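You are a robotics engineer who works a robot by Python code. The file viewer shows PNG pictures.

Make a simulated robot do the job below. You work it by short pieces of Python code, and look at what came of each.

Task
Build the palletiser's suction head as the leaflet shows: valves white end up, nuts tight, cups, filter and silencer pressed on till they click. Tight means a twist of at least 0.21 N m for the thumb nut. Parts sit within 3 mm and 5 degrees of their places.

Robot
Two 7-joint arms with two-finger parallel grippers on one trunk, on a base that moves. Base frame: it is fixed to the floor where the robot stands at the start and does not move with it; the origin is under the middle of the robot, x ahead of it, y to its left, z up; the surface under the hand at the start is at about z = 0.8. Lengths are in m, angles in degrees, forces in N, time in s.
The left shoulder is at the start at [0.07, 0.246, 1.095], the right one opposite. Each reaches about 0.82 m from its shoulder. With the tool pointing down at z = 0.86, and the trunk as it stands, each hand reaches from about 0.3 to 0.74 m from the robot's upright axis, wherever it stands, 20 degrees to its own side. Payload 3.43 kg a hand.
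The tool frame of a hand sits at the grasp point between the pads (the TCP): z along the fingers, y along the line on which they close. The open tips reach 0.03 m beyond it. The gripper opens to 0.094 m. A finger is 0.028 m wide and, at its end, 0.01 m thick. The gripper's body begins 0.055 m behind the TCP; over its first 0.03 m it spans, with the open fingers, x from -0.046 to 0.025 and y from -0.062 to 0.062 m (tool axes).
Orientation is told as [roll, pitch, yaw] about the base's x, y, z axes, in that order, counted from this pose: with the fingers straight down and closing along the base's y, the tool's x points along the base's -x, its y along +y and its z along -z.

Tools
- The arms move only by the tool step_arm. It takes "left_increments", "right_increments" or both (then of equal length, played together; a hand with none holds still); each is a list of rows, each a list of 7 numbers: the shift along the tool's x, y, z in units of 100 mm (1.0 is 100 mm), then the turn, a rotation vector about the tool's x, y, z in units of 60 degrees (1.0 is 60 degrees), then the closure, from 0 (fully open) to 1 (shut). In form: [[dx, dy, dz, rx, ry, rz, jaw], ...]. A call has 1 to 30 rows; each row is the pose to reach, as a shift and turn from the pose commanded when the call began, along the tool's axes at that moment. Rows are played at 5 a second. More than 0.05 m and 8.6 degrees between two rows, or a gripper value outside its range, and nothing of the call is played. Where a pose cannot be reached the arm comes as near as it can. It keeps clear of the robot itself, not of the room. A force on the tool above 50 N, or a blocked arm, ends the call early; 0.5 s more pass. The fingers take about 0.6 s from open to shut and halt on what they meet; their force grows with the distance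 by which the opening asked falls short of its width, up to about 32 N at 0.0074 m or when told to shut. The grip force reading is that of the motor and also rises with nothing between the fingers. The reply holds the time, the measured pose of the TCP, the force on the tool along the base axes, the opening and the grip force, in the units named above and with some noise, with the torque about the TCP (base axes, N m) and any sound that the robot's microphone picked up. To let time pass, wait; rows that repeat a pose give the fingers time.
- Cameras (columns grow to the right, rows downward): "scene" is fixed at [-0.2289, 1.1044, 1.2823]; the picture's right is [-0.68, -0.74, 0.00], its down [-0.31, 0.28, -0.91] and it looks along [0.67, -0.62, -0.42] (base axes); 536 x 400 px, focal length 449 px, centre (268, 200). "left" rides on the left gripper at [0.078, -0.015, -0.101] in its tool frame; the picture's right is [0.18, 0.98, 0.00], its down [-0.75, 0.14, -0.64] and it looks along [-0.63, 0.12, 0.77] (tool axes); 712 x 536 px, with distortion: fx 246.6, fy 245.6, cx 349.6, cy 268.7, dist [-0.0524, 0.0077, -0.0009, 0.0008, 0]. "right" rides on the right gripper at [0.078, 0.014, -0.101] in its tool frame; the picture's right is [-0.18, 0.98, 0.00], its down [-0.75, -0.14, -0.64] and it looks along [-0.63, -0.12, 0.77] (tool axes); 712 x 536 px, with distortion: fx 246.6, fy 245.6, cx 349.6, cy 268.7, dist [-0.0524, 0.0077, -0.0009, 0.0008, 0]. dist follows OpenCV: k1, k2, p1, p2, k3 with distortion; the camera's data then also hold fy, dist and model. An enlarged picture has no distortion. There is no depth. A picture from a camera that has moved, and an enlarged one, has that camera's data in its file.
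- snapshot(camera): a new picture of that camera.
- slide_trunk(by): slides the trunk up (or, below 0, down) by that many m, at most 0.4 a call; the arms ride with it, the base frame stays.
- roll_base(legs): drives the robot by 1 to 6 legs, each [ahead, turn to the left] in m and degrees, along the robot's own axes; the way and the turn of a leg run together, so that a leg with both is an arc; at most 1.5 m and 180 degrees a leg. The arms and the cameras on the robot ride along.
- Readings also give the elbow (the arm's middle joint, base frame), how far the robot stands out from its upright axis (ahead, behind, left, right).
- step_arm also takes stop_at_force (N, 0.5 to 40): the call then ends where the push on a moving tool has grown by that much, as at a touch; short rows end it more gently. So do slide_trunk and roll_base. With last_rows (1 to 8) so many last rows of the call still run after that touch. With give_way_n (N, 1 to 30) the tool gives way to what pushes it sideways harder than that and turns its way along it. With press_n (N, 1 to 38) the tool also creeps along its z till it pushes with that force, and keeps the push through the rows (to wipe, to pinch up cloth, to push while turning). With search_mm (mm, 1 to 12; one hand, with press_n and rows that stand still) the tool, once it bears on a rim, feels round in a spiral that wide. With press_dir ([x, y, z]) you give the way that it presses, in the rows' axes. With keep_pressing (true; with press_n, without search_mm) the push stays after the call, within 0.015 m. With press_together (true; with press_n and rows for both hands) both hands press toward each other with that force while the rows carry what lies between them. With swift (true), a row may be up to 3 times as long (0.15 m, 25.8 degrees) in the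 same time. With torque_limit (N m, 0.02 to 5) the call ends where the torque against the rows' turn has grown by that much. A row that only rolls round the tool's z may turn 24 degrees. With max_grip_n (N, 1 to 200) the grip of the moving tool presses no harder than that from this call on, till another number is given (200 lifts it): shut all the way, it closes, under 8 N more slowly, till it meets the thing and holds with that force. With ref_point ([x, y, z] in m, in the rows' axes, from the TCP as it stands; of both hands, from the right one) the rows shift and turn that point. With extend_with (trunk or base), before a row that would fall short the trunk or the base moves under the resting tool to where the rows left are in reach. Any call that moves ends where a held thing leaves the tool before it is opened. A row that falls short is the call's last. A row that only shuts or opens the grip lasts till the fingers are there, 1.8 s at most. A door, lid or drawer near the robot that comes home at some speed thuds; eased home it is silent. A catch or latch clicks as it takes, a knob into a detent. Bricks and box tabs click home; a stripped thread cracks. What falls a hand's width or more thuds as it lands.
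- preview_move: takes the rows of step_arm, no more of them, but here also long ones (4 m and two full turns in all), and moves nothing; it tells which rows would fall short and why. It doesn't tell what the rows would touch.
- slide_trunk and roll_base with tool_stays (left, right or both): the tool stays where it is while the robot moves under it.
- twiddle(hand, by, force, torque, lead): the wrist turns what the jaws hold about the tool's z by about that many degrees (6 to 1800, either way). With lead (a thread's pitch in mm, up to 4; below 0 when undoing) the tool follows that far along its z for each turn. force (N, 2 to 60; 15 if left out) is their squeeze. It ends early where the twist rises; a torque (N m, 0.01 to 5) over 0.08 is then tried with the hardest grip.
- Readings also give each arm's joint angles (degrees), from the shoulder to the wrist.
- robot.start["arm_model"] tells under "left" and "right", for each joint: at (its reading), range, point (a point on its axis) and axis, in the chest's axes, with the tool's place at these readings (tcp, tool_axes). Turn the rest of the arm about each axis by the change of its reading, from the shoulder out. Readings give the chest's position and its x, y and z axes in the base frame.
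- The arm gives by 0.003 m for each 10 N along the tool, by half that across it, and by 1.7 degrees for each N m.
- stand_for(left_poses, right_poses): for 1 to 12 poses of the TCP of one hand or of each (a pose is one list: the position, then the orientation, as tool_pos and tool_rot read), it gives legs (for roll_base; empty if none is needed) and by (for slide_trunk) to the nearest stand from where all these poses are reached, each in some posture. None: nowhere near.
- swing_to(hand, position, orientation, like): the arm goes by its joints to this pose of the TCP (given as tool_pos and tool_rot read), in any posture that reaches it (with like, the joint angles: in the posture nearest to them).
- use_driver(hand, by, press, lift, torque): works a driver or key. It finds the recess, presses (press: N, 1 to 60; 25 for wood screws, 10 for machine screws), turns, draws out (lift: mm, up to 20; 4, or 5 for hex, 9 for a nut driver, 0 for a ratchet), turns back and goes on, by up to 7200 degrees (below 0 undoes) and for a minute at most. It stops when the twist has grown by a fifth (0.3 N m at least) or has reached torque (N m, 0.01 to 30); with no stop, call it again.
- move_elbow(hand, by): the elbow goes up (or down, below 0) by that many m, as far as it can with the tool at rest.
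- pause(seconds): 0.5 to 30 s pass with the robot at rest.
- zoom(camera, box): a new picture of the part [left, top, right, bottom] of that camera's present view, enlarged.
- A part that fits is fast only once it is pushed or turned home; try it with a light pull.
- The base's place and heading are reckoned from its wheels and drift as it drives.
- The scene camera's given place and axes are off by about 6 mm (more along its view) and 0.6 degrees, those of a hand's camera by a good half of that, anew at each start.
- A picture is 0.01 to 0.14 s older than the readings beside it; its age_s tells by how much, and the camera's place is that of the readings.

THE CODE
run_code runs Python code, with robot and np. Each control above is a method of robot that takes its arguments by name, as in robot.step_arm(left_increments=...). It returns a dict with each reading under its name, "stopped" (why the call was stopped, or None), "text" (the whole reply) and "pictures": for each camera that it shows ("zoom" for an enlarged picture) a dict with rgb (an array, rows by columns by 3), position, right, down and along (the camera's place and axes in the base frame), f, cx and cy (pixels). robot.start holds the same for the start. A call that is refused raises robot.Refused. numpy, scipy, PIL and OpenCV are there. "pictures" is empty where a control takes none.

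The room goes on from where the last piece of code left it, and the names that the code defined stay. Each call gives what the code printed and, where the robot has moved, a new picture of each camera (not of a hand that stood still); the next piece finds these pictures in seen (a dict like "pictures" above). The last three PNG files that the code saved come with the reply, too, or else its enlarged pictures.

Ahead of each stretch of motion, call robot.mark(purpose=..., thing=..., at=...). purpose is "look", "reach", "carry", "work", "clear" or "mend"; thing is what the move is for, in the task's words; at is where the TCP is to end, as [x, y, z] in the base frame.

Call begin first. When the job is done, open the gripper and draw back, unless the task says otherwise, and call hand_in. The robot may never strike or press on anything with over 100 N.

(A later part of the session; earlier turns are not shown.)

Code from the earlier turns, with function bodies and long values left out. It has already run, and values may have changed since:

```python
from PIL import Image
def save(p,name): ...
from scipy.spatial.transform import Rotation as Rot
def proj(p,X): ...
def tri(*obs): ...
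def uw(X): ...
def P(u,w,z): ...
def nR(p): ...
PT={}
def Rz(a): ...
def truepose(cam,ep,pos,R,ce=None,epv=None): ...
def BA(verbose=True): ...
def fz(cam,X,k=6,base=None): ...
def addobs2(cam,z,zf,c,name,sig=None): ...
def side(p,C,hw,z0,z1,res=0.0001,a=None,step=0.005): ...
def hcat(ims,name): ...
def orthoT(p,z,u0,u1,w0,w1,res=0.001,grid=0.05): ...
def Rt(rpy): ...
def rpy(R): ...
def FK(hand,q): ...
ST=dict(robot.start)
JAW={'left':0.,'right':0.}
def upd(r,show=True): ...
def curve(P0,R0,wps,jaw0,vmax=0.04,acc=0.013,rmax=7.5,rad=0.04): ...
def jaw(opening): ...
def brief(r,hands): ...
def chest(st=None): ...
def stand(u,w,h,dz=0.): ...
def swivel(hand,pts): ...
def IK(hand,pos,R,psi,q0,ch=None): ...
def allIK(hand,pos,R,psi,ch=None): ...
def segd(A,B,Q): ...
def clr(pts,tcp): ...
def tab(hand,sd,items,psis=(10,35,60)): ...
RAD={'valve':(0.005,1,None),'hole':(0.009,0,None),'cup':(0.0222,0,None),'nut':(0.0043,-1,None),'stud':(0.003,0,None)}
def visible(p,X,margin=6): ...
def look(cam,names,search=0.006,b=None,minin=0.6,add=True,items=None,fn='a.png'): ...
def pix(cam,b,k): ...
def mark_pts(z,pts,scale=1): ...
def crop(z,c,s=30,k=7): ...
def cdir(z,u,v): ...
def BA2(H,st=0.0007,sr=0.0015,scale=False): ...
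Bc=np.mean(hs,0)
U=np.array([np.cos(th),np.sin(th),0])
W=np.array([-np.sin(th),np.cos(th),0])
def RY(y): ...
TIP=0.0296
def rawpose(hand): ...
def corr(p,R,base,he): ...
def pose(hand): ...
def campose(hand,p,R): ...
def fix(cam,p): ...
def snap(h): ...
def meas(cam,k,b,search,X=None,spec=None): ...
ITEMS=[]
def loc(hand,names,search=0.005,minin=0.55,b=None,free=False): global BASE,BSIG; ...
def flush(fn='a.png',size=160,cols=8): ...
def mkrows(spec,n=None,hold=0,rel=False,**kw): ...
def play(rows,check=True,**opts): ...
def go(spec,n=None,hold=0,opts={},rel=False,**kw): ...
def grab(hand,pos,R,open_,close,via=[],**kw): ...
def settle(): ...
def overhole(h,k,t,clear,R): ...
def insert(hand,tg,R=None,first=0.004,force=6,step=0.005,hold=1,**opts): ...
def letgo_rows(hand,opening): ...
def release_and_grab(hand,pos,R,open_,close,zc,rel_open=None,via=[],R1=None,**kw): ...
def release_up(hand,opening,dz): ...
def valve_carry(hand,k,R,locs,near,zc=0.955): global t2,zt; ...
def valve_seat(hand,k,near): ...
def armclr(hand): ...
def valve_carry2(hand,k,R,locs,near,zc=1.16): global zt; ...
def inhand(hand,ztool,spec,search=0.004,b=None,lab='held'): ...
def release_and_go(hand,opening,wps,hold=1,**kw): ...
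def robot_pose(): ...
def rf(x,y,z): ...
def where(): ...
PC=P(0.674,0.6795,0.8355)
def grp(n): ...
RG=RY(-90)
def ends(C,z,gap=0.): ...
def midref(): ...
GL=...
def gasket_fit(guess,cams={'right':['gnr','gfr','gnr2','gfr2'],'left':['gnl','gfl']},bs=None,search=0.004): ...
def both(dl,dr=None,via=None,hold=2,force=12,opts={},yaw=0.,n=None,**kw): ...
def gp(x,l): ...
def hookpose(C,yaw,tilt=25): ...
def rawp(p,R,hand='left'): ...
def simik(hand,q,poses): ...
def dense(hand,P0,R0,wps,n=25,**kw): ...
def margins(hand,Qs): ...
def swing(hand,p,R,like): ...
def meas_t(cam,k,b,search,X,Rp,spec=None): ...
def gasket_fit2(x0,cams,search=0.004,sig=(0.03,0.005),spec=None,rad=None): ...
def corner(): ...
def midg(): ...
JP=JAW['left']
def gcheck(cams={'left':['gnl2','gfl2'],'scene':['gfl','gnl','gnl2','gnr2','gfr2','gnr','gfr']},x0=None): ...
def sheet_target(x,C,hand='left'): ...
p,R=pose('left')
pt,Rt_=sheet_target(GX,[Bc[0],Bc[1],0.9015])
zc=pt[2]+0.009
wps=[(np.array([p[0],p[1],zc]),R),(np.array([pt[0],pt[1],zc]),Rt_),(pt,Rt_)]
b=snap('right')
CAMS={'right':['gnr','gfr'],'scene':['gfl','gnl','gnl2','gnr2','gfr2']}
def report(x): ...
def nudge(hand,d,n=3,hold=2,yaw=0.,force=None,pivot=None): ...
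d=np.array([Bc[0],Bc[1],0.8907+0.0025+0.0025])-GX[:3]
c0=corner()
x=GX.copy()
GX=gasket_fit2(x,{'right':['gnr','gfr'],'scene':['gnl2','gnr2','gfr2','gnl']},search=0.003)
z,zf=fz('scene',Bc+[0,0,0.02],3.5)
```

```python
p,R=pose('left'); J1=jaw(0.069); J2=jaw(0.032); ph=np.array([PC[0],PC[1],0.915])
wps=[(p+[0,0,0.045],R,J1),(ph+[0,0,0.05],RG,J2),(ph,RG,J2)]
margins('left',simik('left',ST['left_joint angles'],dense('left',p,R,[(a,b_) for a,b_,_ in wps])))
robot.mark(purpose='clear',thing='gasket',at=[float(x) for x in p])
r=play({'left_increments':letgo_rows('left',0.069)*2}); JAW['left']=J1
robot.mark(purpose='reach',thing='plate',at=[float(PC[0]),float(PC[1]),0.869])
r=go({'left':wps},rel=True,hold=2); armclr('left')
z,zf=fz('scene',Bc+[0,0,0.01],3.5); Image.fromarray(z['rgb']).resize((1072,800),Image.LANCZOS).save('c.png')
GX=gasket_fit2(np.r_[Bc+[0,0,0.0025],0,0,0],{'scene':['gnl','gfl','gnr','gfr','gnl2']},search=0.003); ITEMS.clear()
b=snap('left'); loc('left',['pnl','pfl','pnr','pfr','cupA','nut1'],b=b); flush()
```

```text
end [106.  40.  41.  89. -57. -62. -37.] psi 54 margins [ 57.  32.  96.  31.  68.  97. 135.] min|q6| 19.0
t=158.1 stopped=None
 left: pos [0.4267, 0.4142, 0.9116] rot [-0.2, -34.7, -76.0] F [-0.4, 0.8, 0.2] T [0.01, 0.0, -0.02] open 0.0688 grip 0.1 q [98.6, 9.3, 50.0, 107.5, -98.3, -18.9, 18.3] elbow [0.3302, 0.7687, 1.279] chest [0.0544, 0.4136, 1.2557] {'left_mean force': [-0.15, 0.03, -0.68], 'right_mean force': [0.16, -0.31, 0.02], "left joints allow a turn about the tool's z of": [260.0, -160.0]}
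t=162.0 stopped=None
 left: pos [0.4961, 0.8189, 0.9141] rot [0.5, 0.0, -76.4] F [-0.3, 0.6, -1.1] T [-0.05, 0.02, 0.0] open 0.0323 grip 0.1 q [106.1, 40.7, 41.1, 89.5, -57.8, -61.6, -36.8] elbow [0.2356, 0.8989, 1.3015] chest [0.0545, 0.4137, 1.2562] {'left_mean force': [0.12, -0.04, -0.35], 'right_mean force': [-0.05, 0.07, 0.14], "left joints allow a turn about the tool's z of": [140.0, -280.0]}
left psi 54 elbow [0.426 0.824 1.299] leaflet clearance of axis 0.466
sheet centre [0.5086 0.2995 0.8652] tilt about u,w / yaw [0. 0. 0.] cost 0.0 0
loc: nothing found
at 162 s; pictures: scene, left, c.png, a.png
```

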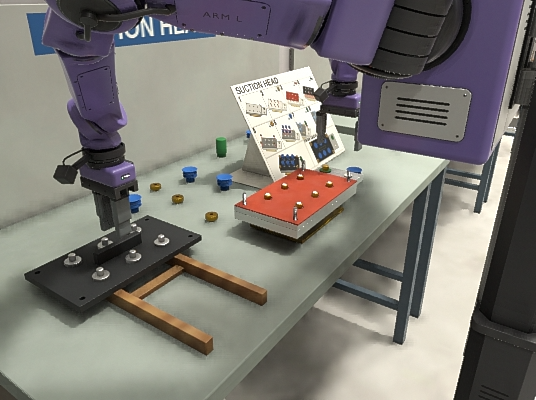

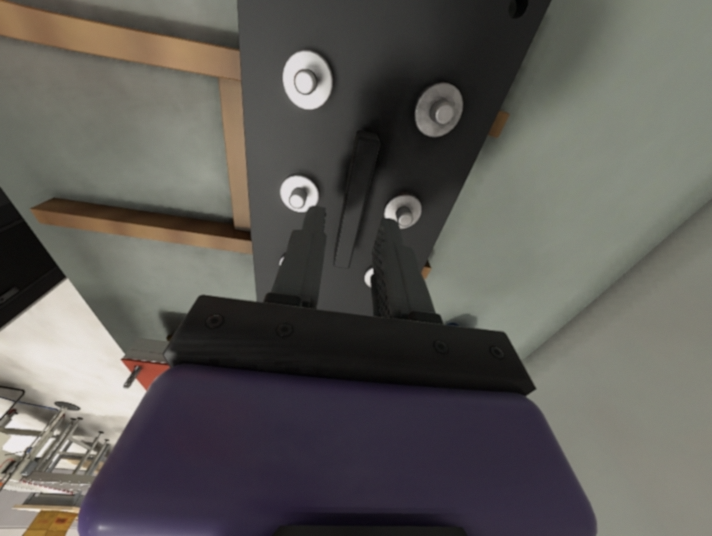

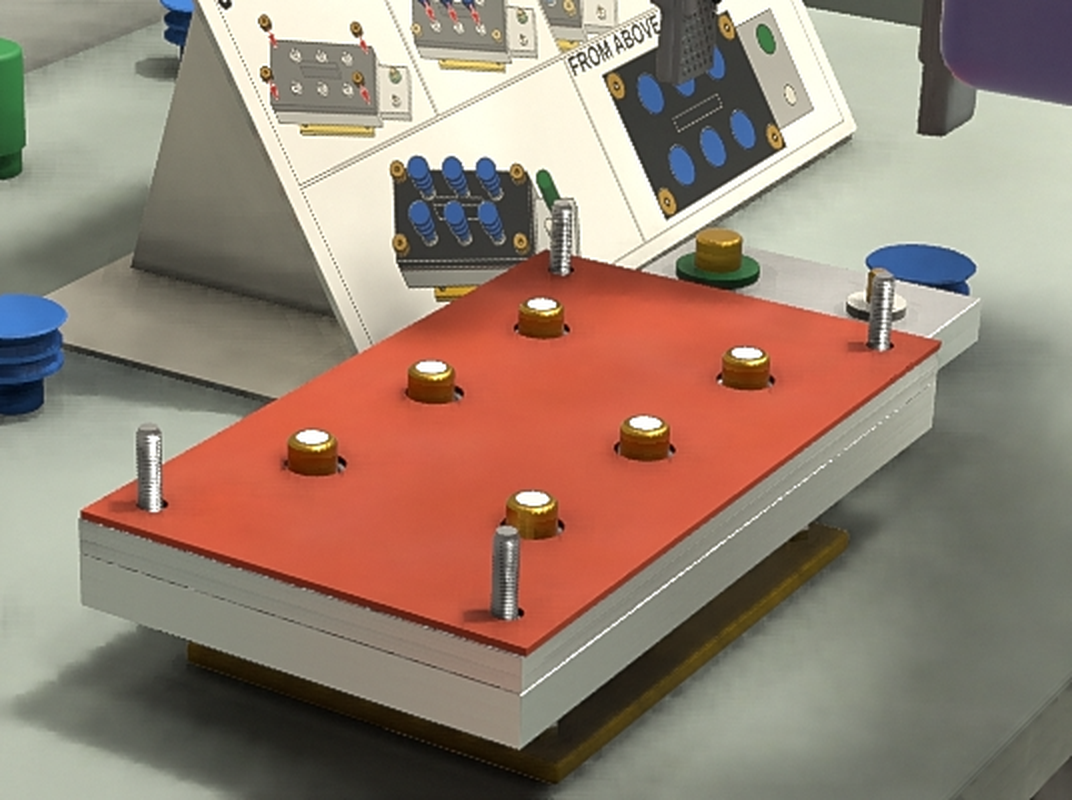

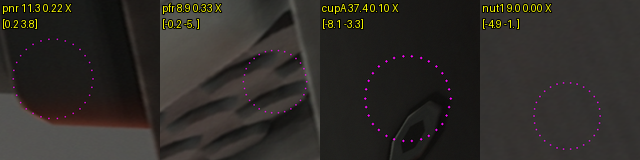

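```python
bs=snap('scene'); res={}
for k,l in(('nl',(-.04,.07)),('fl',(.04,.07)),('nm',(-.04,0))):
    for nm,dz,r_ in(('collar',0.004,0.0145),('top',0.016,0.0043)):
        X=PC+l[0]*U+l[1]*W+[0,0,dz]; ob=[]
        for cam,bb in(('left',b),('scene',bs)):
            m=meas(cam,'x',bb,0.006,X=X,spec=(r_,0,None)); 
            if m is None: continue
            ITEMS.append((f"{cam} {k} {nm} {m['r']*2000:.1f} {m['inl']:.2f}",m['dbg'])); f_=fix(cam,bb); ob.append((f_,*proj(f_,m['c'])))
        Xt,e=tri(*ob); print(k,nm,uw(Xt),e)
for k in('pnl','pfl','pnr','pfr'):
    m=meas('scene',k,bs,0.004); ITEMS.append((f"{k} {m['r']*2000:.1f} {m['inl']:.2f}",m['dbg'])); print(k,uw(m['c']))
flush()
ims=[]
for X,hw,a in((PC-0.04*U+0.07*W,0.025,None),(PC-0.08*U+0.14*W,0.02,None),(PC+0.05*W,0.02,None)):
    z,zf=fz('scene',X,base=bs); ims.append(side(zf,X,hw,0.815,0.87,0.0001))
hcat(ims,'b.png')
```

```text
nl collar [0.6345 0.7488 0.8398] [np.float64(0.5), np.float64(0.5)]
nl top [0.6343 0.7487 0.8528] [np.float64(0.6), np.float64(0.6)]
fl collar [0.7151 0.7486 0.8396] [np.float64(0.4), np.float64(0.4)]
fl top [0.7149 0.7482 0.8523] [np.float64(0.5), np.float64(0.5)]
nm collar [0.6343 0.6787 0.8401] [np.float64(0.4), np.float64(0.4)]
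nm top [0.6342 0.6792 0.8531] [np.float64(0.5), np.float64(0.5)]
pnl [0.6089 0.8043 0.8355]
pfl [0.7369 0.8042 0.8355]
pnr [0.6087 0.5565 0.8355]
pfr [0.7365 0.5566 0.8355]
at 162 s; pictures: a.png, b.png
```

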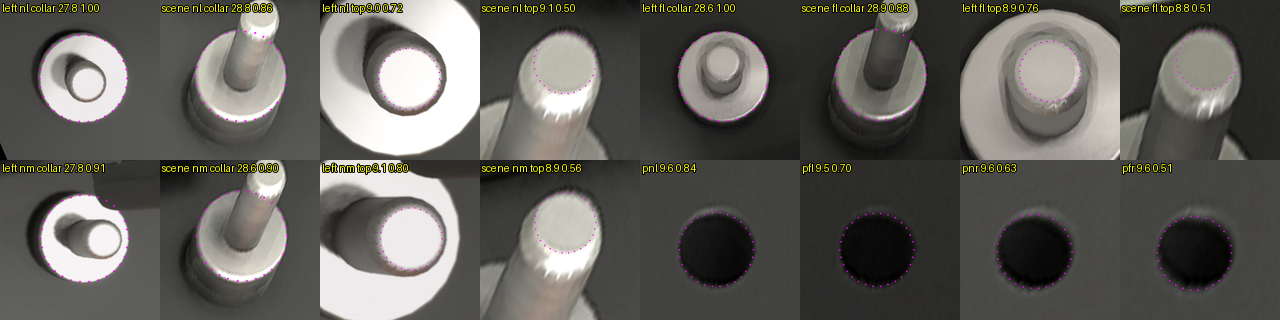

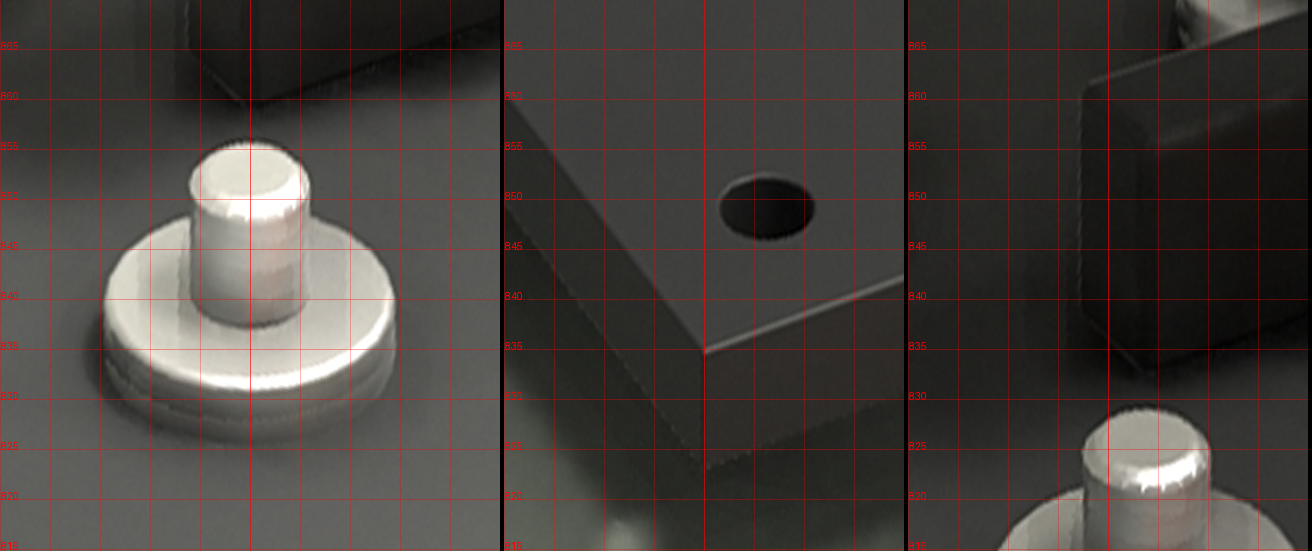

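```python
PC=P(0.6738,0.6794,0.835)
_grp2=grp
def grp(n): return 'collar' if n[0]=='k' and len(n)==3 else _grp2(n)
RAD['collar']=(0.0141,0,None)
CL={a+b_:(sa*0.04,sb*0.07) for a,sa in(('n',-1),('f',1)) for b_,sb in(('r',-1),('m',0),('l',1))}
for k,l in CL.items(): PT['k'+k]=PC+l[0]*U+l[1]*W+[0,0,0.005]
loc('left',['knl','kfl','knm','kfm'],b=b); ITEMS.clear()
r=grab('left',np.array([PC[0],PC[1],0.840+TIP]),RG,0.027,0.0,rel=True,acc=0.008)
b=snap('left'); loc('left',['knl','kfl'],b=b); p,R=pose('left'); TPL=R.T@(PC-p); print('plate in tool',TPL*1000)
robot.mark(purpose='carry',thing='plate',at=[float(Bc[0]),float(Bc[1]),0.912])
r=go({'left':[(p+[0,0,0.03],R,1.0)]},rel=True,hold=2,acc=0.006)
PCAM={'scene':['gnl','gfl','gnr','gfr']}
p,R=pose('left'); PX=gasket_fit2(np.r_[p+R@TPL,0,0,0],PCAM,search=0.005,spec=(0.0048,0,None)); flush()
```

```text
loc left base [ 2.6 -5. ] -0.79 hand [-0.3  0.3 -1.2] [-0.    0.01  0.  ] res {'knl': 0.12, 'kfl': 0.16, 'knm': 0.14, 'kfm': 0.15}
t=164.1 stopped=None
 left: pos [0.4981, 0.8185, 0.8706] rot [-0.2, -0.2, -76.3] F [-0.4, -0.8, 1.3] T [-0.06, -0.03, -0.02] open 0.0137 grip 32.2 q [99.8, 37.5, 41.0, 84.0, -58.5, -57.0, -39.7] elbow [0.2489, 0.8891, 1.2771] chest [0.0541, 0.4137, 1.2562] {'left_mean force': [0.25, 0.0, 0.01], 'right_mean force': [0.11, 0.17, -0.17], "left joints allow a turn about the tool's z of": [140.0, -280.0]}
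 off [-0.5  1.1 -0.2]
loc left base [ 2.8 -4.9] -0.82 hand [ 0.2  0.1 -0.2] [-0.   -0.   -0.01] res {'knl': 0.1, 'kfl': 0.08}
plate in tool [-0.6899 -0.4976 35.3584]
t=166.5 stopped=None
 left: pos [0.4986, 0.8174, 0.9019] rot [-0.3, -0.4, -76.3] F [-0.5, -0.3, -7.6] T [-0.01, -0.02, 0.01] open 0.0135 grip 32.0 q [103.9, 40.0, 42.1, 87.8, -57.8, -61.3, -37.4] elbow [0.2379, 0.8954, 1.2914] chest [0.0559, 0.4153, 1.2556] {'left_mean force': [-0.04, -0.15, -8.09], 'right_mean force': [0.03, -0.02, -0.08], "left joints allow a turn about the tool's z of": [140.0, -280.0]}
sheet centre [0.6722 0.6789 0.8658] tilt about u,w / yaw [-0.    0.17  0.06] cost 0.0 4
at 166 s; pictures: scene, left, a.png
```

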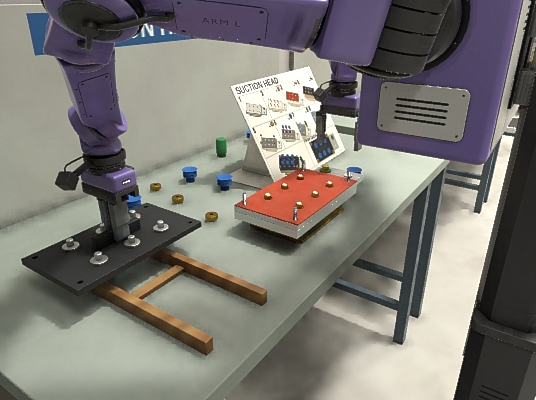

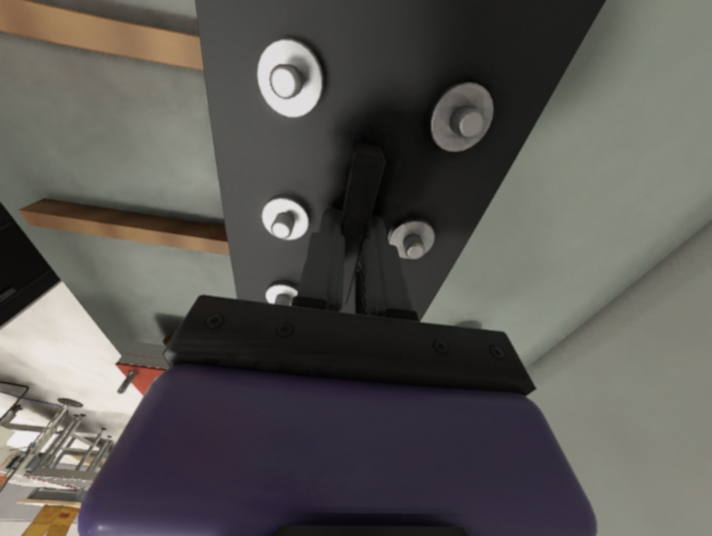

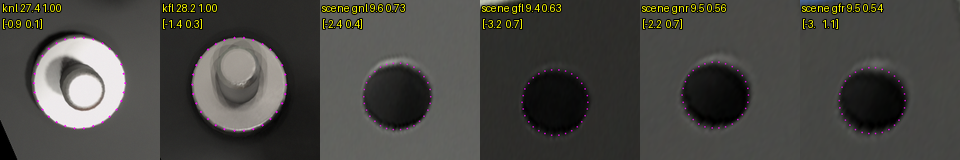

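```python
p,R=pose('left'); PX[:3]=(PX[:3]+(p+R@TPL))/2
pt,Rt_=sheet_target(PX,[Bc[0],Bc[1],0.9107]); zc=pt[2]+0.012
wps=[(np.array([p[0],p[1],zc]),R),(np.array([pt[0],pt[1],zc]),Rt_),(pt,Rt_)]
margins('left',simik('left',ST['left_joint angles'],dense('left',p,R,wps+[(pt-[0,0,0.035],Rt_)],rad=0.02)))
r=go({'left':[(a,b_,1.0) for a,b_ in wps]},rel=True,hold=3,acc=0.007,vmax=0.03,rad=0.02)
PCAM={'right':['gnr','gfr'],'scene':['gnl','gfl','gnr','gfr']}; PSP=(0.0048,0,None)
p,R=pose('left'); PX=gasket_fit2(np.r_[p+R@TPL,0,0,0],PCAM,search=0.006,spec=PSP); ITEMS.clear(); PX=gasket_fit2(PX,PCAM,search=0.003,spec=PSP); report(PX); flush()
z,zf=fz('right',P(0.509,0.176,0.9),2); save(z,'b.png')
```

```text
end [106. -13.  52.  92. -56. -57.  16.] psi 49 margins [ 56.  10.  92.  37. 106.  97. 135.] min|q6| 57.0
t=171.9 stopped=None
 left: pos [0.4282, 0.4104, 0.9451] rot [0.0, 0.0, -76.4] F [-0.4, -0.9, -7.8] T [-0.02, -0.02, 0.02] open 0.0135 grip 32.5 q [110.7, -11.1, 54.4, 94.9, -51.8, -59.8, 15.9] elbow [0.3383, 0.6633, 1.339] chest [0.0552, 0.4139, 1.2538] {'left_mean force': [0.2, 0.27, -8.1], 'right_mean force': [-0.1, 0.01, 0.18], "left joints allow a turn about the tool's z of": [200.0, -60.0]}
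sheet centre [0.5101 0.2994 0.9085] tilt about u,w / yaw [ 0.31 -0.18  0.16] cost 0.5 4
sheet centre [0.51   0.2994 0.9089] tilt about u,w / yaw [ 0.46 -0.82  0.11] cost 0.1 3
nl [ 1.2 -0.2 18.4]  fl [ 1.2  0.1 20.2]  nr [ 1.7 -0.2 16.4]  fr [ 1.7  0.1 18.2]
at 172 s; pictures: scene, left, a.png, b.png
```

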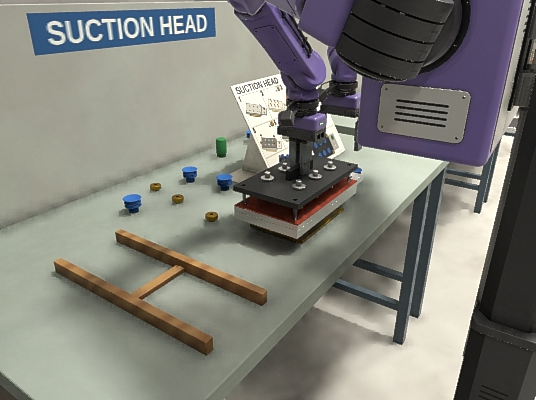

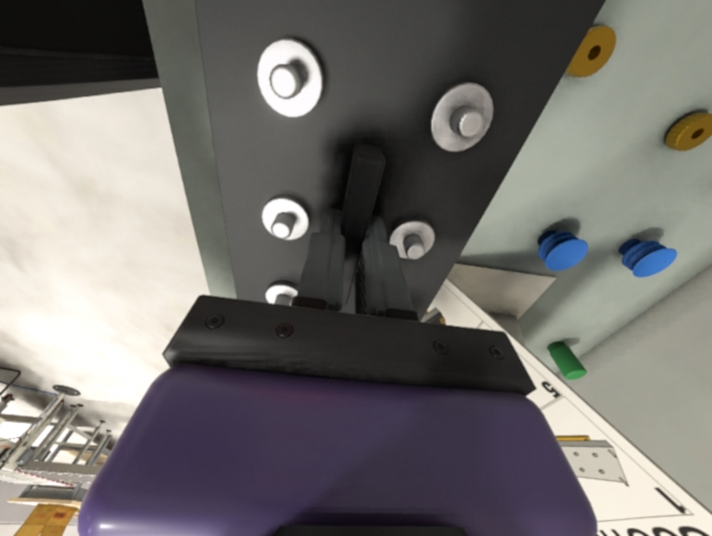

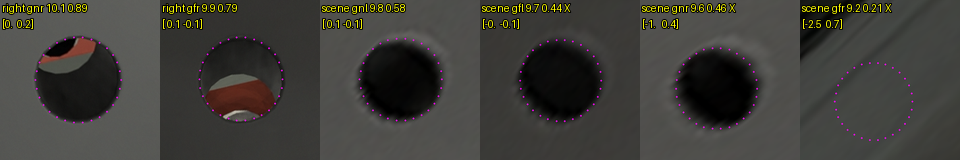

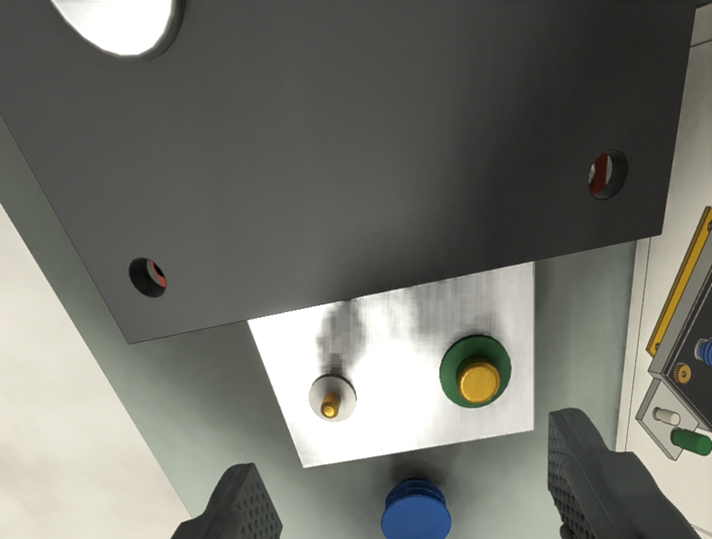

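```python
b=snap('left'); loc('left',['nut1','nut2','cupB','cupC'],b=b)
p,R=pose('left'); print('left says',((uw(p+R@TPL)-uw(Bc))*1000).round(1))
def platefit(x):
    return gasket_fit2(x,PCAM,search=0.003,spec=(0.0049,0,None),rad=0.0049,sig=(0.005,0.002))
PX=platefit(np.r_[PX[:3],0.004,0,0.002]); report(PX); ITEMS.clear()
d=np.array([Bc[0],Bc[1],0.8907+0.012+0.002])-PX[:3]
p0=pose('left')[0]; r=nudge('left',d*[0.8,0.8,1],n=3)
x=PX.copy(); x[:3]+=pose('left')[0]-p0; PX=platefit(x); report(PX)
b=snap('left'); loc('left',['nut1','nut2','cupB','cupC'],b=b); flush()
p,R=pose('left'); print('left says',((uw(p+R@TPL)-uw(Bc))*1000).round(1))
z,zf=fz('right',P(0.509,0.176,0.9),2); save(z,'b.png')
```

```text
loc left base [ 2.9 -4.9] -0.8 hand [ 0.1  0.1 -0.3] [-0.01  0.03  0.01] res {'nut1': 0.06, 'nut2': 0.06, 'cupB': 0.18, 'cupC': 0.07}
left says [ 1.4 -0.1 46.8]
sheet centre [0.5101 0.2993 0.9084] tilt about u,w / yaw [ 0.35 -0.19  0.14] cost 2.8 5
nl [ 1.2 -0.3 18.2]  fl [ 1.2  0.  18.7]  nr [ 1.8 -0.3 16.7]  fr [ 1.8  0.  17.1]  
t=173.0 stopped=None
 left: pos [0.426, 0.41, 0.9418] rot [0.0, 0.0, -76.4] F [0.2, 0.1, -7.5] T [0.0, -0.01, 0.02] open 0.0135 grip 32.1 q [110.5, -11.4, 54.0, 95.1, -52.3, -59.1, 16.2] elbow [0.339, 0.6633, 1.3356] chest [0.0552, 0.4139, 1.2538] {'left_mean force': [0.09, 0.13, -7.96], 'right_mean force': [-0.32, 0.14, 0.01], "left joints allow a turn about the tool's z of": [200.0, -60.0]}
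sheet centre [0.5083 0.2998 0.9042] tilt about u,w / yaw [ 0.3  -0.19  0.15] cost 0.4 4
nl [-0.6  0.2 14. ]  fl [-0.6  0.5 14.4]  nr [ 0.   0.2 12.7]  fr [ 0.   0.5 13.1]  
loc left base [ 2.9 -4.7] -0.78 hand [-0.   0.2 -0.9] [-0.01  0.06  0.02] res {'nut1': 0.11, 'nut2': 0.11, 'cupB': 0.25, 'cupC': 0.08}
left says [-0.9  0.3 42.8]
at 173 s; pictures: scene, left, a.png, b.png
```

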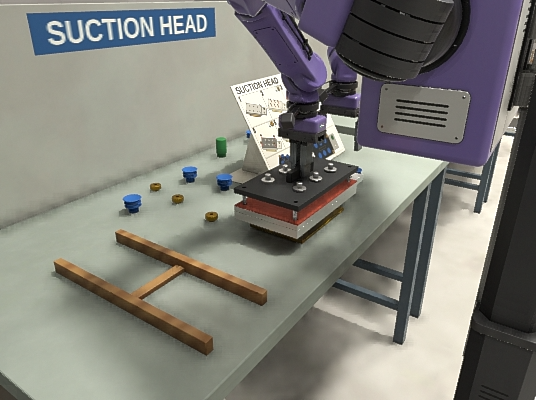

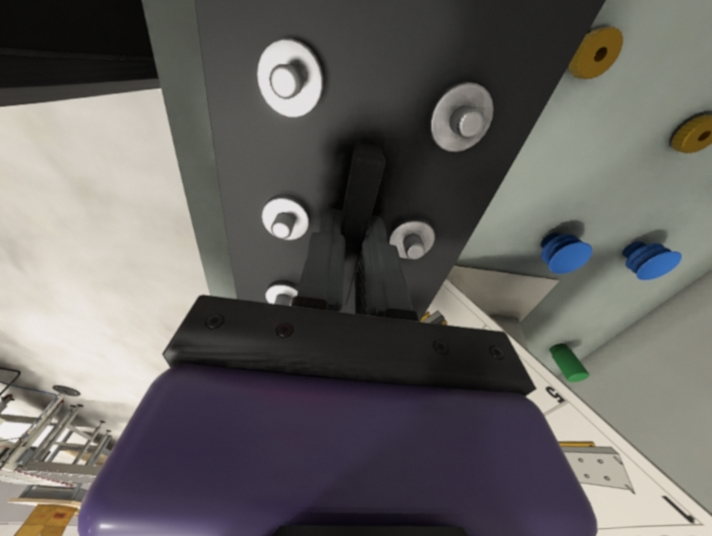

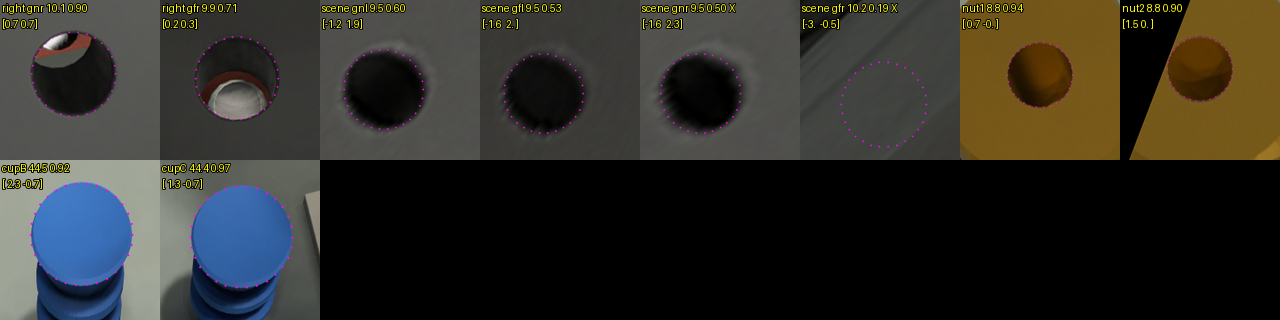

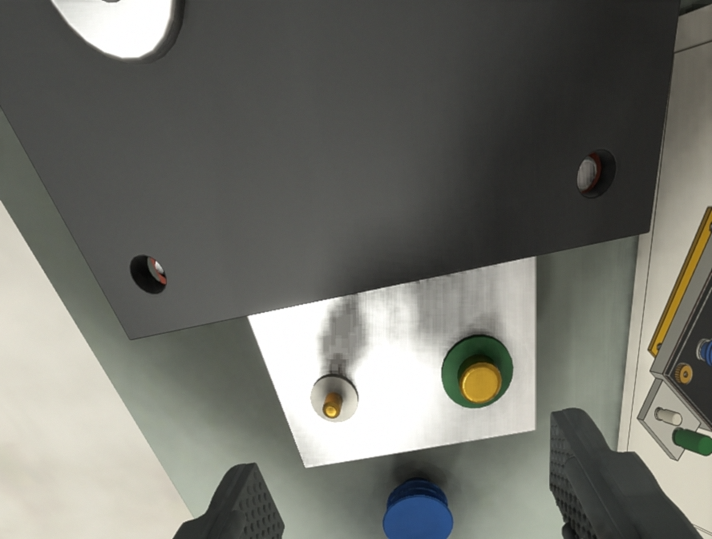

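```python
p0=pose('left')[0]; r=nudge('left',0.0003*U-0.0002*W+[0,0,0.8772-PX[2]-0.003],n=8,force=10)
print('went',(pose('left')[0]-p0)*1000)
z,zf=fz('scene',Bc+[0,0,0.01],3.5); Image.fromarray(z['rgb']).resize((1072,800),Image.LANCZOS).save('c.png')
z,zf=fz('scene',Bc-0.08*U+0.14*W); side(zf,Bc-0.08*U+0.14*W,0.03,0.85,0.9,0.0001).save('b.png')
```

```text
t=175.4 stopped=stopped in row 9 (left hand): the force on the tool changed by as much as was asked; the commanded pose now lies on the row's line, as far along as the tool got
 left: pos [0.4275, 0.41, 0.9144] rot [0.0, -0.2, -76.5] F [0.7, -0.3, -7.5] T [-0.03, -0.05, 0.0] open 0.0135 grip 31.3 q [106.7, -12.7, 52.0, 92.8, -55.6, -57.3, 16.2] elbow [0.3444, 0.6585, 1.3156] chest [0.0552, 0.4139, 1.2541] {"left joints allow a turn about the tool's z of": [200.0, -60.0], 'stopped in row 9 (left hand)': "the force on the tool changed by as much as was asked; the commanded pose now lies on the row's line, as far along as the tool got"}
went [  1.4999  -0.0204 -27.4   ]
at 175 s; pictures: scene, left, c.png, b.png
```

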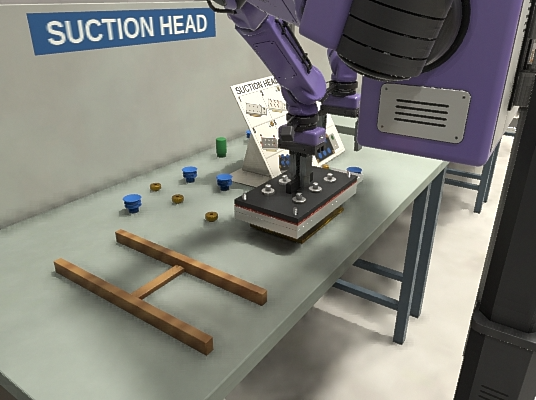

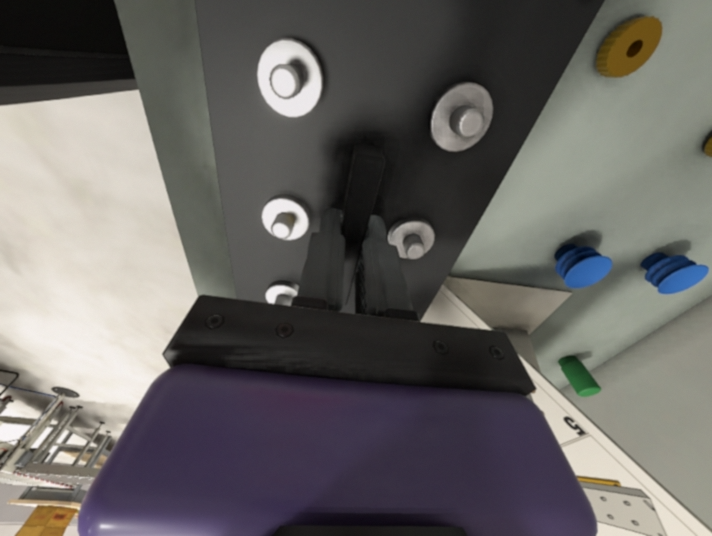

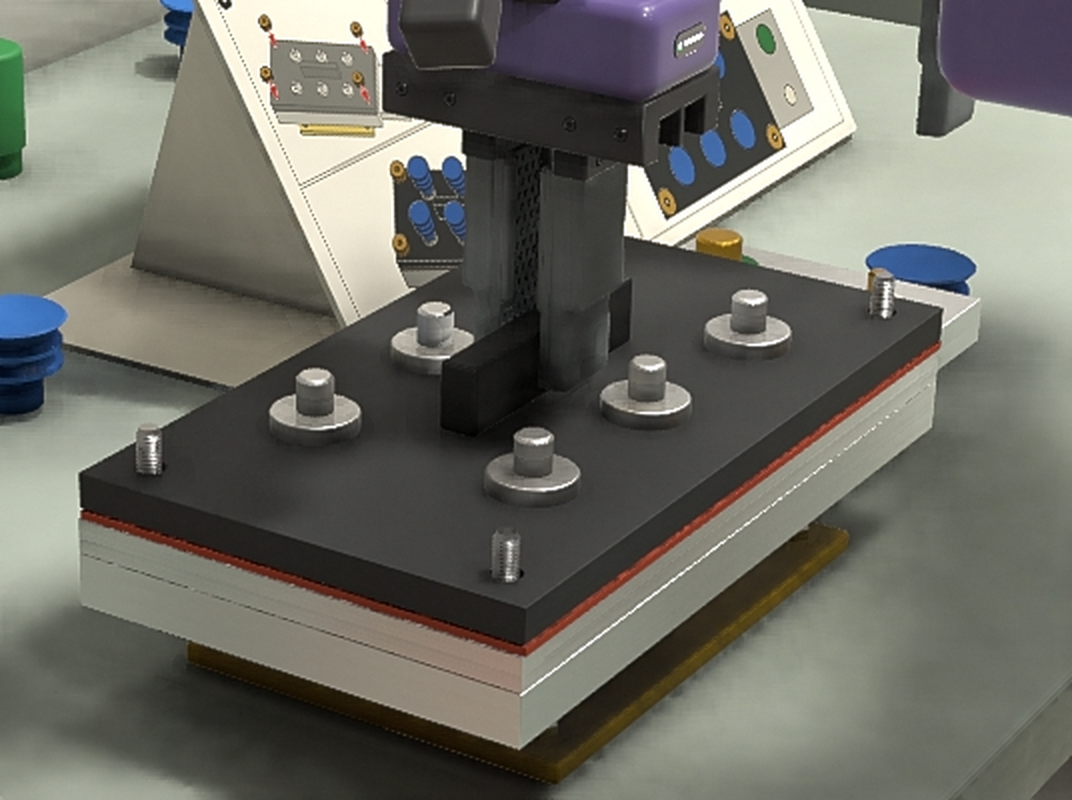

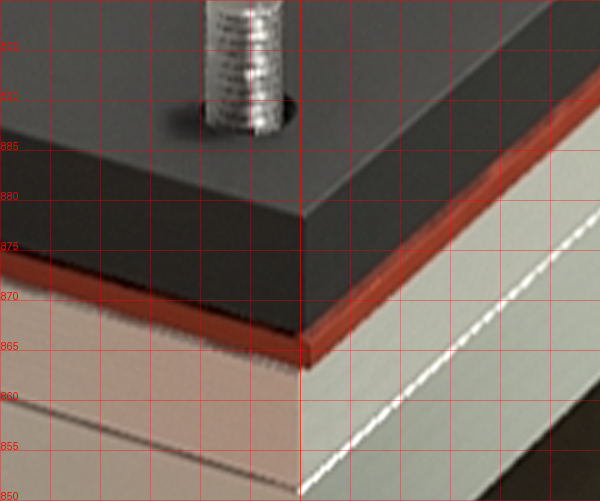

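```python
p,R=pose('left'); J1=jaw(0.028); JAW['left']=J1; JN=jaw(0.048); ZN=0.804+TIP
rl=letgo_rows('left',0.028)+mkrows({'left':[(p+[0,0,0.075],R,J1),(P(0.68,0.66,1.0),RY(-45),jaw(0.06))]},rel=True)['left_increments']
n1=PT['nut1']; pr,Rr=pose('right')
rr=[[0.,0,0,0,0,0,JAW['right']]]*6+mkrows({'right':[(np.array([n1[0],n1[1],0.96]),RY(-80),JN),(np.array([n1[0],n1[1],0.875]),RY(-80),JN)]},rel=True,hold=2)['right_increments']
rl+=[rl[-1]]*(len(rr)-len(rl)); print(len(rl),len(rr))
robot.mark(purpose='reach',thing='thumb nut',at=[float(n1[0]),float(n1[1]),ZN])
r=play({'left_increments':rl,'right_increments':rr})
b=snap('right'); loc('right',['nut1','nut2','nut3','sfl','snl','cupC','cupB'],b=b)
bs=snap('scene')
for k,l in CL.items():
    PT['k'+k]=Bc+l[0]*U+l[1]*W+[0,0,0.0025+0.012+0.005]
    m=meas('scene','k'+k,bs,0.004); ITEMS.append((f"k{k} {m['r']*2000:.1f} {m['inl']:.2f}\n{((m['c']-m['X'])[:2]*1000).round(1)}",m['dbg']))
flush()
```

```text
22 22
t=180.1 stopped=None
 left: pos [0.5091, 0.8, 0.9997] rot [-0.1, -0.3, -31.4] F [0.6, 0.0, -0.2] T [-0.01, 0.01, 0.01] open 0.0601 grip 0.1 q [122.0, 35.4, 34.0, 93.0, -42.9, -65.9, 6.8] elbow [0.2334, 0.8763, 1.3612]
 right: pos [0.552, 0.5667, 0.8759] rot [-0.3, 0.0, -66.6] F [-0.1, -0.1, 0.0] T [0.02, 0.0, 0.0] open 0.0476 grip 0.1 q [91.5, -0.7, 52.3, 66.9, 90.6, 66.5, -55.1] elbow [0.4573, 0.2948, 1.2438] chest [0.0559, 0.4156, 1.2534] {'left_mean force': [-0.07, 0.12, 0.29], 'right_mean force': [-0.24, 0.82, 0.06], "left joints allow a turn about the tool's z of": [190.0, -230.0], "right joints allow a turn about the tool's z of": [230.0, -110.0]}
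loc right base [ 2.5 -4.5] -0.72 hand [-0.3  0.2 -0.5] [-0.01 -0.04  0.04] res {'nut1': 0.35, 'nut2': 0.18, 'nut3': 0.13, 'sfl': 0.29, 'cupB': 0.34}
at 180 s; pictures: scene, right, left, a.png
```

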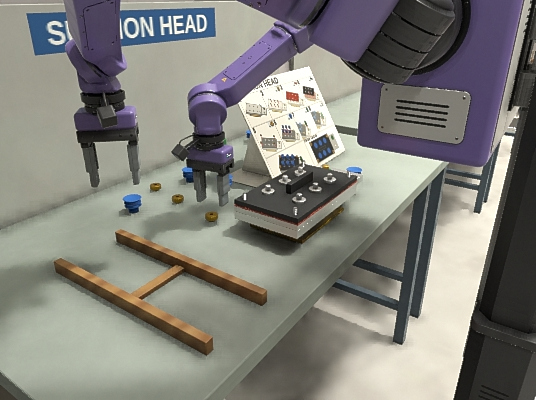

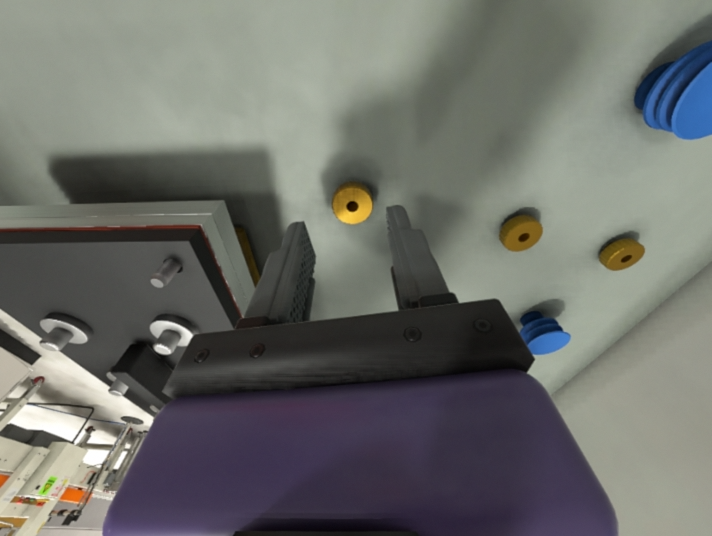

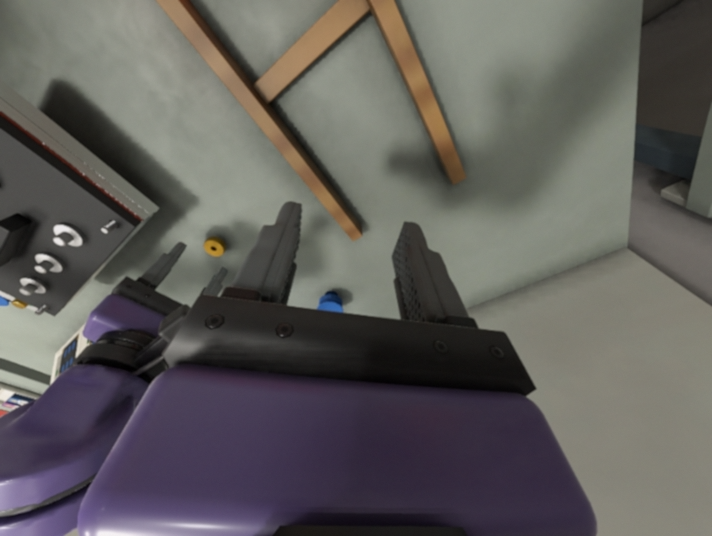

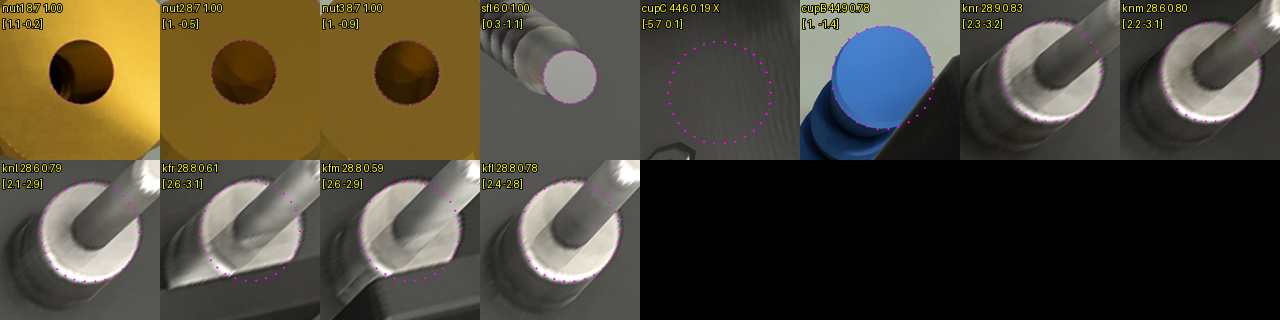

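```python
for k in CL: PT['k'+k][2]=0.8832
NH=0.016
def nut_pick(hand,k,R):
    global ztn,tn
    n=PT[k]; r=grab(hand,np.array([n[0],n[1],ZN]),R,0.046,0.024,rel=True,acc=0.008)
    assert 0.026<ST[hand+'_opening']<0.032
    ztn=pose(hand)[0][2]-0.8139; tn=inhand(hand,ztn,RAD['nut']); del PT[k]
def nut_target(k,R,gap): return PT[k]+[0,0,gap]-R@(tn+[0,0,NH])
nut_pick('right','nut1',RY(-80))
p,R=pose('right'); RN=RY(-80); tg=nut_target('snr',RN,0.012)
wps=[(np.array([p[0],p[1],0.965]),R),(np.array([tg[0],tg[1],0.965]),RN),(tg,RN)]
margins('right',simik('right',ST['right_joint angles'],dense('right',p,R,wps+[(tg-[0,0,0.026],RN)],rad=0.03)))
robot.mark(purpose='carry',thing='thumb nut',at=[float(x) for x in nut_target('snr',RN,-0.001)])
r=go({'right':[(a,b_,JAW['right']) for a,b_ in wps]},rel=True,hold=2,rad=0.03)
b=snap('right'); loc('right',['snr','sfr','knr','kfr','cupD'],b=b,minin=0.5); tn=inhand('right',ztn,RAD['nut'],b=b); flush()
p,R=pose('right'); print('nut - stud',((uw(p+R@(tn+[0,0,NH]))-uw(PT['snr']))*1000).round(2))
z,zf=fz('right',PT['snr']+[0,0,0.02],3,base=b); save(z,'b.png')
z,zf=fz('scene',Bc-0.08*U+0.14*W); side(zf,Bc-0.08*U+0.14*W,0.03,0.85,0.9,0.0001).save('c.png')
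```

```text
t=182.5 stopped=None
 right: pos [0.5534, 0.5701, 0.8331] rot [0.2, 0.2, -66.5] F [-0.4, -0.2, 0.6] T [0.01, 0.03, 0.03] open 0.0295 grip 19.2 q [84.9, -3.4, 51.3, 59.4, 89.7, 63.8, -56.4] elbow [0.4499, 0.3084, 1.2083] chest [0.0559, 0.4155, 1.2534] {'left_mean force': [0.15, 0.2, 0.19], 'right_mean force': [-0.06, 0.02, 0.49], "right joints allow a turn about the tool's z of": [230.0, -110.0]}
 off [-0.7  2.1 -1. ]
held [-0.69 -0.27 18.72] dia 8.68 1.0
  end [123.  51.  21. 141.  53.  56. -27.] psi 57 margins [ 36.  20.  92.  -1.  72.  93. 116.] min|q6| 56.0
NOT MOVED: right hand would fall short: row 14 (row 14: joint 4 at its end (1 is at the shoulder); short by 0.009 m and 0.0 degrees; another posture of the arm reaches the last pose; with extend_with the robot looks for a place from which the rows are in reach)
Traceback (most recent call last):
  File "code76", line 15, in <module>
    r=go({'right':[(a,b_,JAW['right']) for a,b_ in wps]},rel=True,hold=2,rad=0.03)
  File "code29", line 28, in go
    def go(spec,n=None,hold=0,opts={},rel=False,**kw): return play(mkrows(spec,n,hold,rel,**kw),**opts)
                                                              ~~~~^^^^^^^^^^^^^^^^^^^^^^^^^^^^^^^^^^^^^
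  File "code29", line 20, in play
    if 'every row is in reach' not in pv['text'] or 'fall short' in pv['text']: print('NOT MOVED:',pv['text']); raise RuntimeError('preview')
                                                                                                                ^^^^^^^^^^^^^^^^^^^^^^^^^^^^^
RuntimeError: preview
at 183 s; pictures: scene, right, 1057_zoom.png
```

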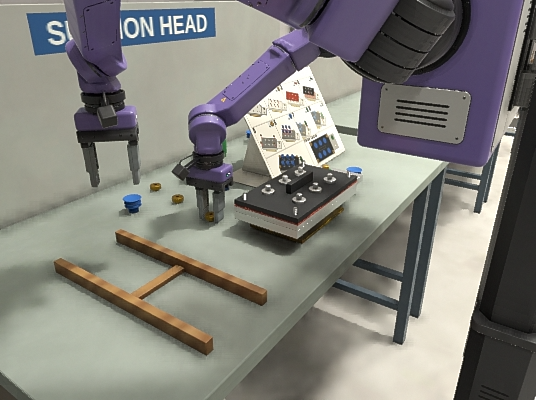

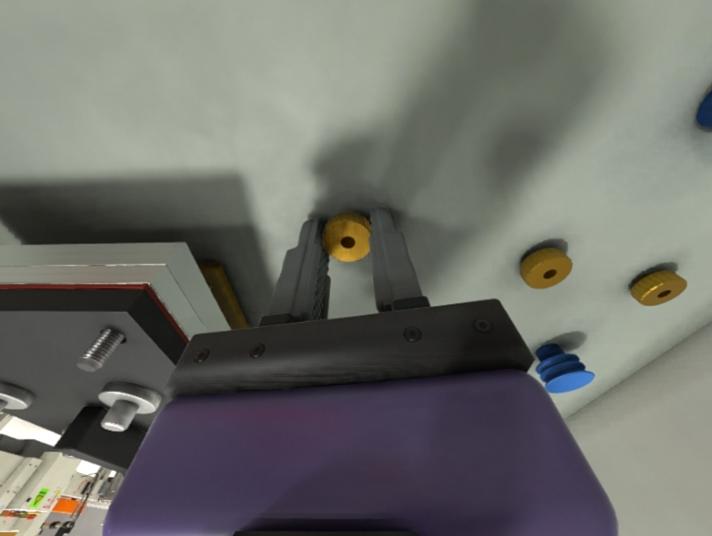

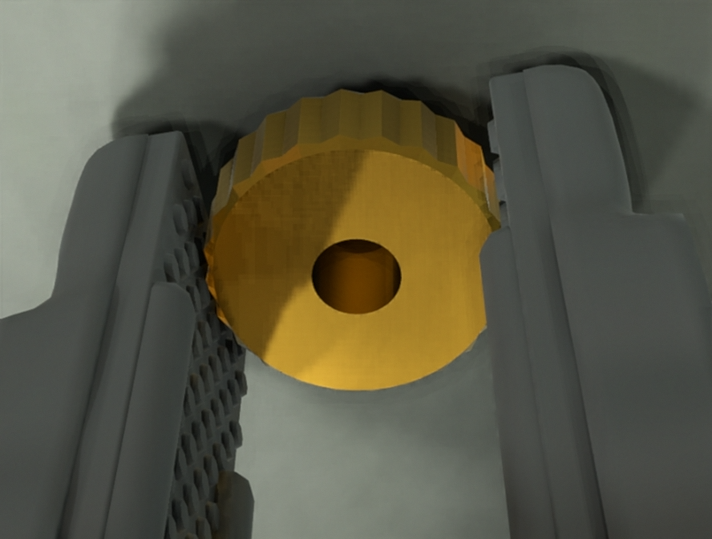

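```python
p,R=pose('right'); RN=RY(-80); tg=nut_target('sfr',RN,0.012)
wps=[(np.array([p[0],p[1],0.955]),R),(np.array([tg[0],tg[1],0.955]),RN),(tg,RN)]
margins('right',simik('right',ST['right_joint angles'],dense('right',p,R,wps+[(tg-[0,0,0.026],RN)],rad=0.03)))
robot.mark(purpose='carry',thing='thumb nut',at=[float(x) for x in nut_target('sfr',RN,-0.001)])
r=go({'right':[(a,b_,JAW['right']) for a,b_ in wps]},rel=True,hold=2,rad=0.025)
b=snap('right'); loc('right',['snr','sfr','knr','kfr','cupD'],b=b,minin=0.5); tn=inhand('right',ztn,RAD['nut'],b=b); flush()
p,R=pose('right'); print('nut - stud',((uw(p+R@(tn+[0,0,NH]))-uw(PT['sfr']))*1000).round(2))
z,zf=fz('right',PT['sfr']+[0,0,0.02],3,base=b); save(z,'b.png')
z,zf=fz('scene',PT['sfr']); side(zf,PT['sfr'],0.04,0.87,0.93,0.0001).save('c.png')
```

```text
end [115.  45.  34. 117.  75.  57. -51.] psi 55 margins [ 49.  20.  92.  24.  72.  93. 116.] min|q6| 57.0
t=185.6 stopped=None
 right: pos [0.521, 0.3043, 0.9383] rot [0.2, -0.2, -66.6] F [-0.3, -0.5, -0.8] T [0.01, 0.0, -0.01] open 0.0295 grip 18.9 q [119.7, 45.2, 32.9, 118.5, 77.7, 58.8, -52.4] elbow [0.4315, 0.0608, 1.3414] chest [0.056, 0.4155, 1.2557] {'left_mean force': [-0.21, -0.09, 0.39], 'right_mean force': [-0.11, 0.04, -0.87], "right joints allow a turn about the tool's z of": [230.0, -120.0]}
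loc right base [ 2.6 -3.9] -0.7 hand [0.  0.5 1.3] [ 0.04 -0.02  0.  ] res {'snr': 0.66, 'sfr': 1.79, 'knr': 0.53, 'kfr': 1.27}
held [-0.74 -0.28 18.73] dia 8.71 1.0
nut - stud [ 3.33  0.34 14.18]
at 186 s; pictures: scene, right, a.png, b.png, c.png
```

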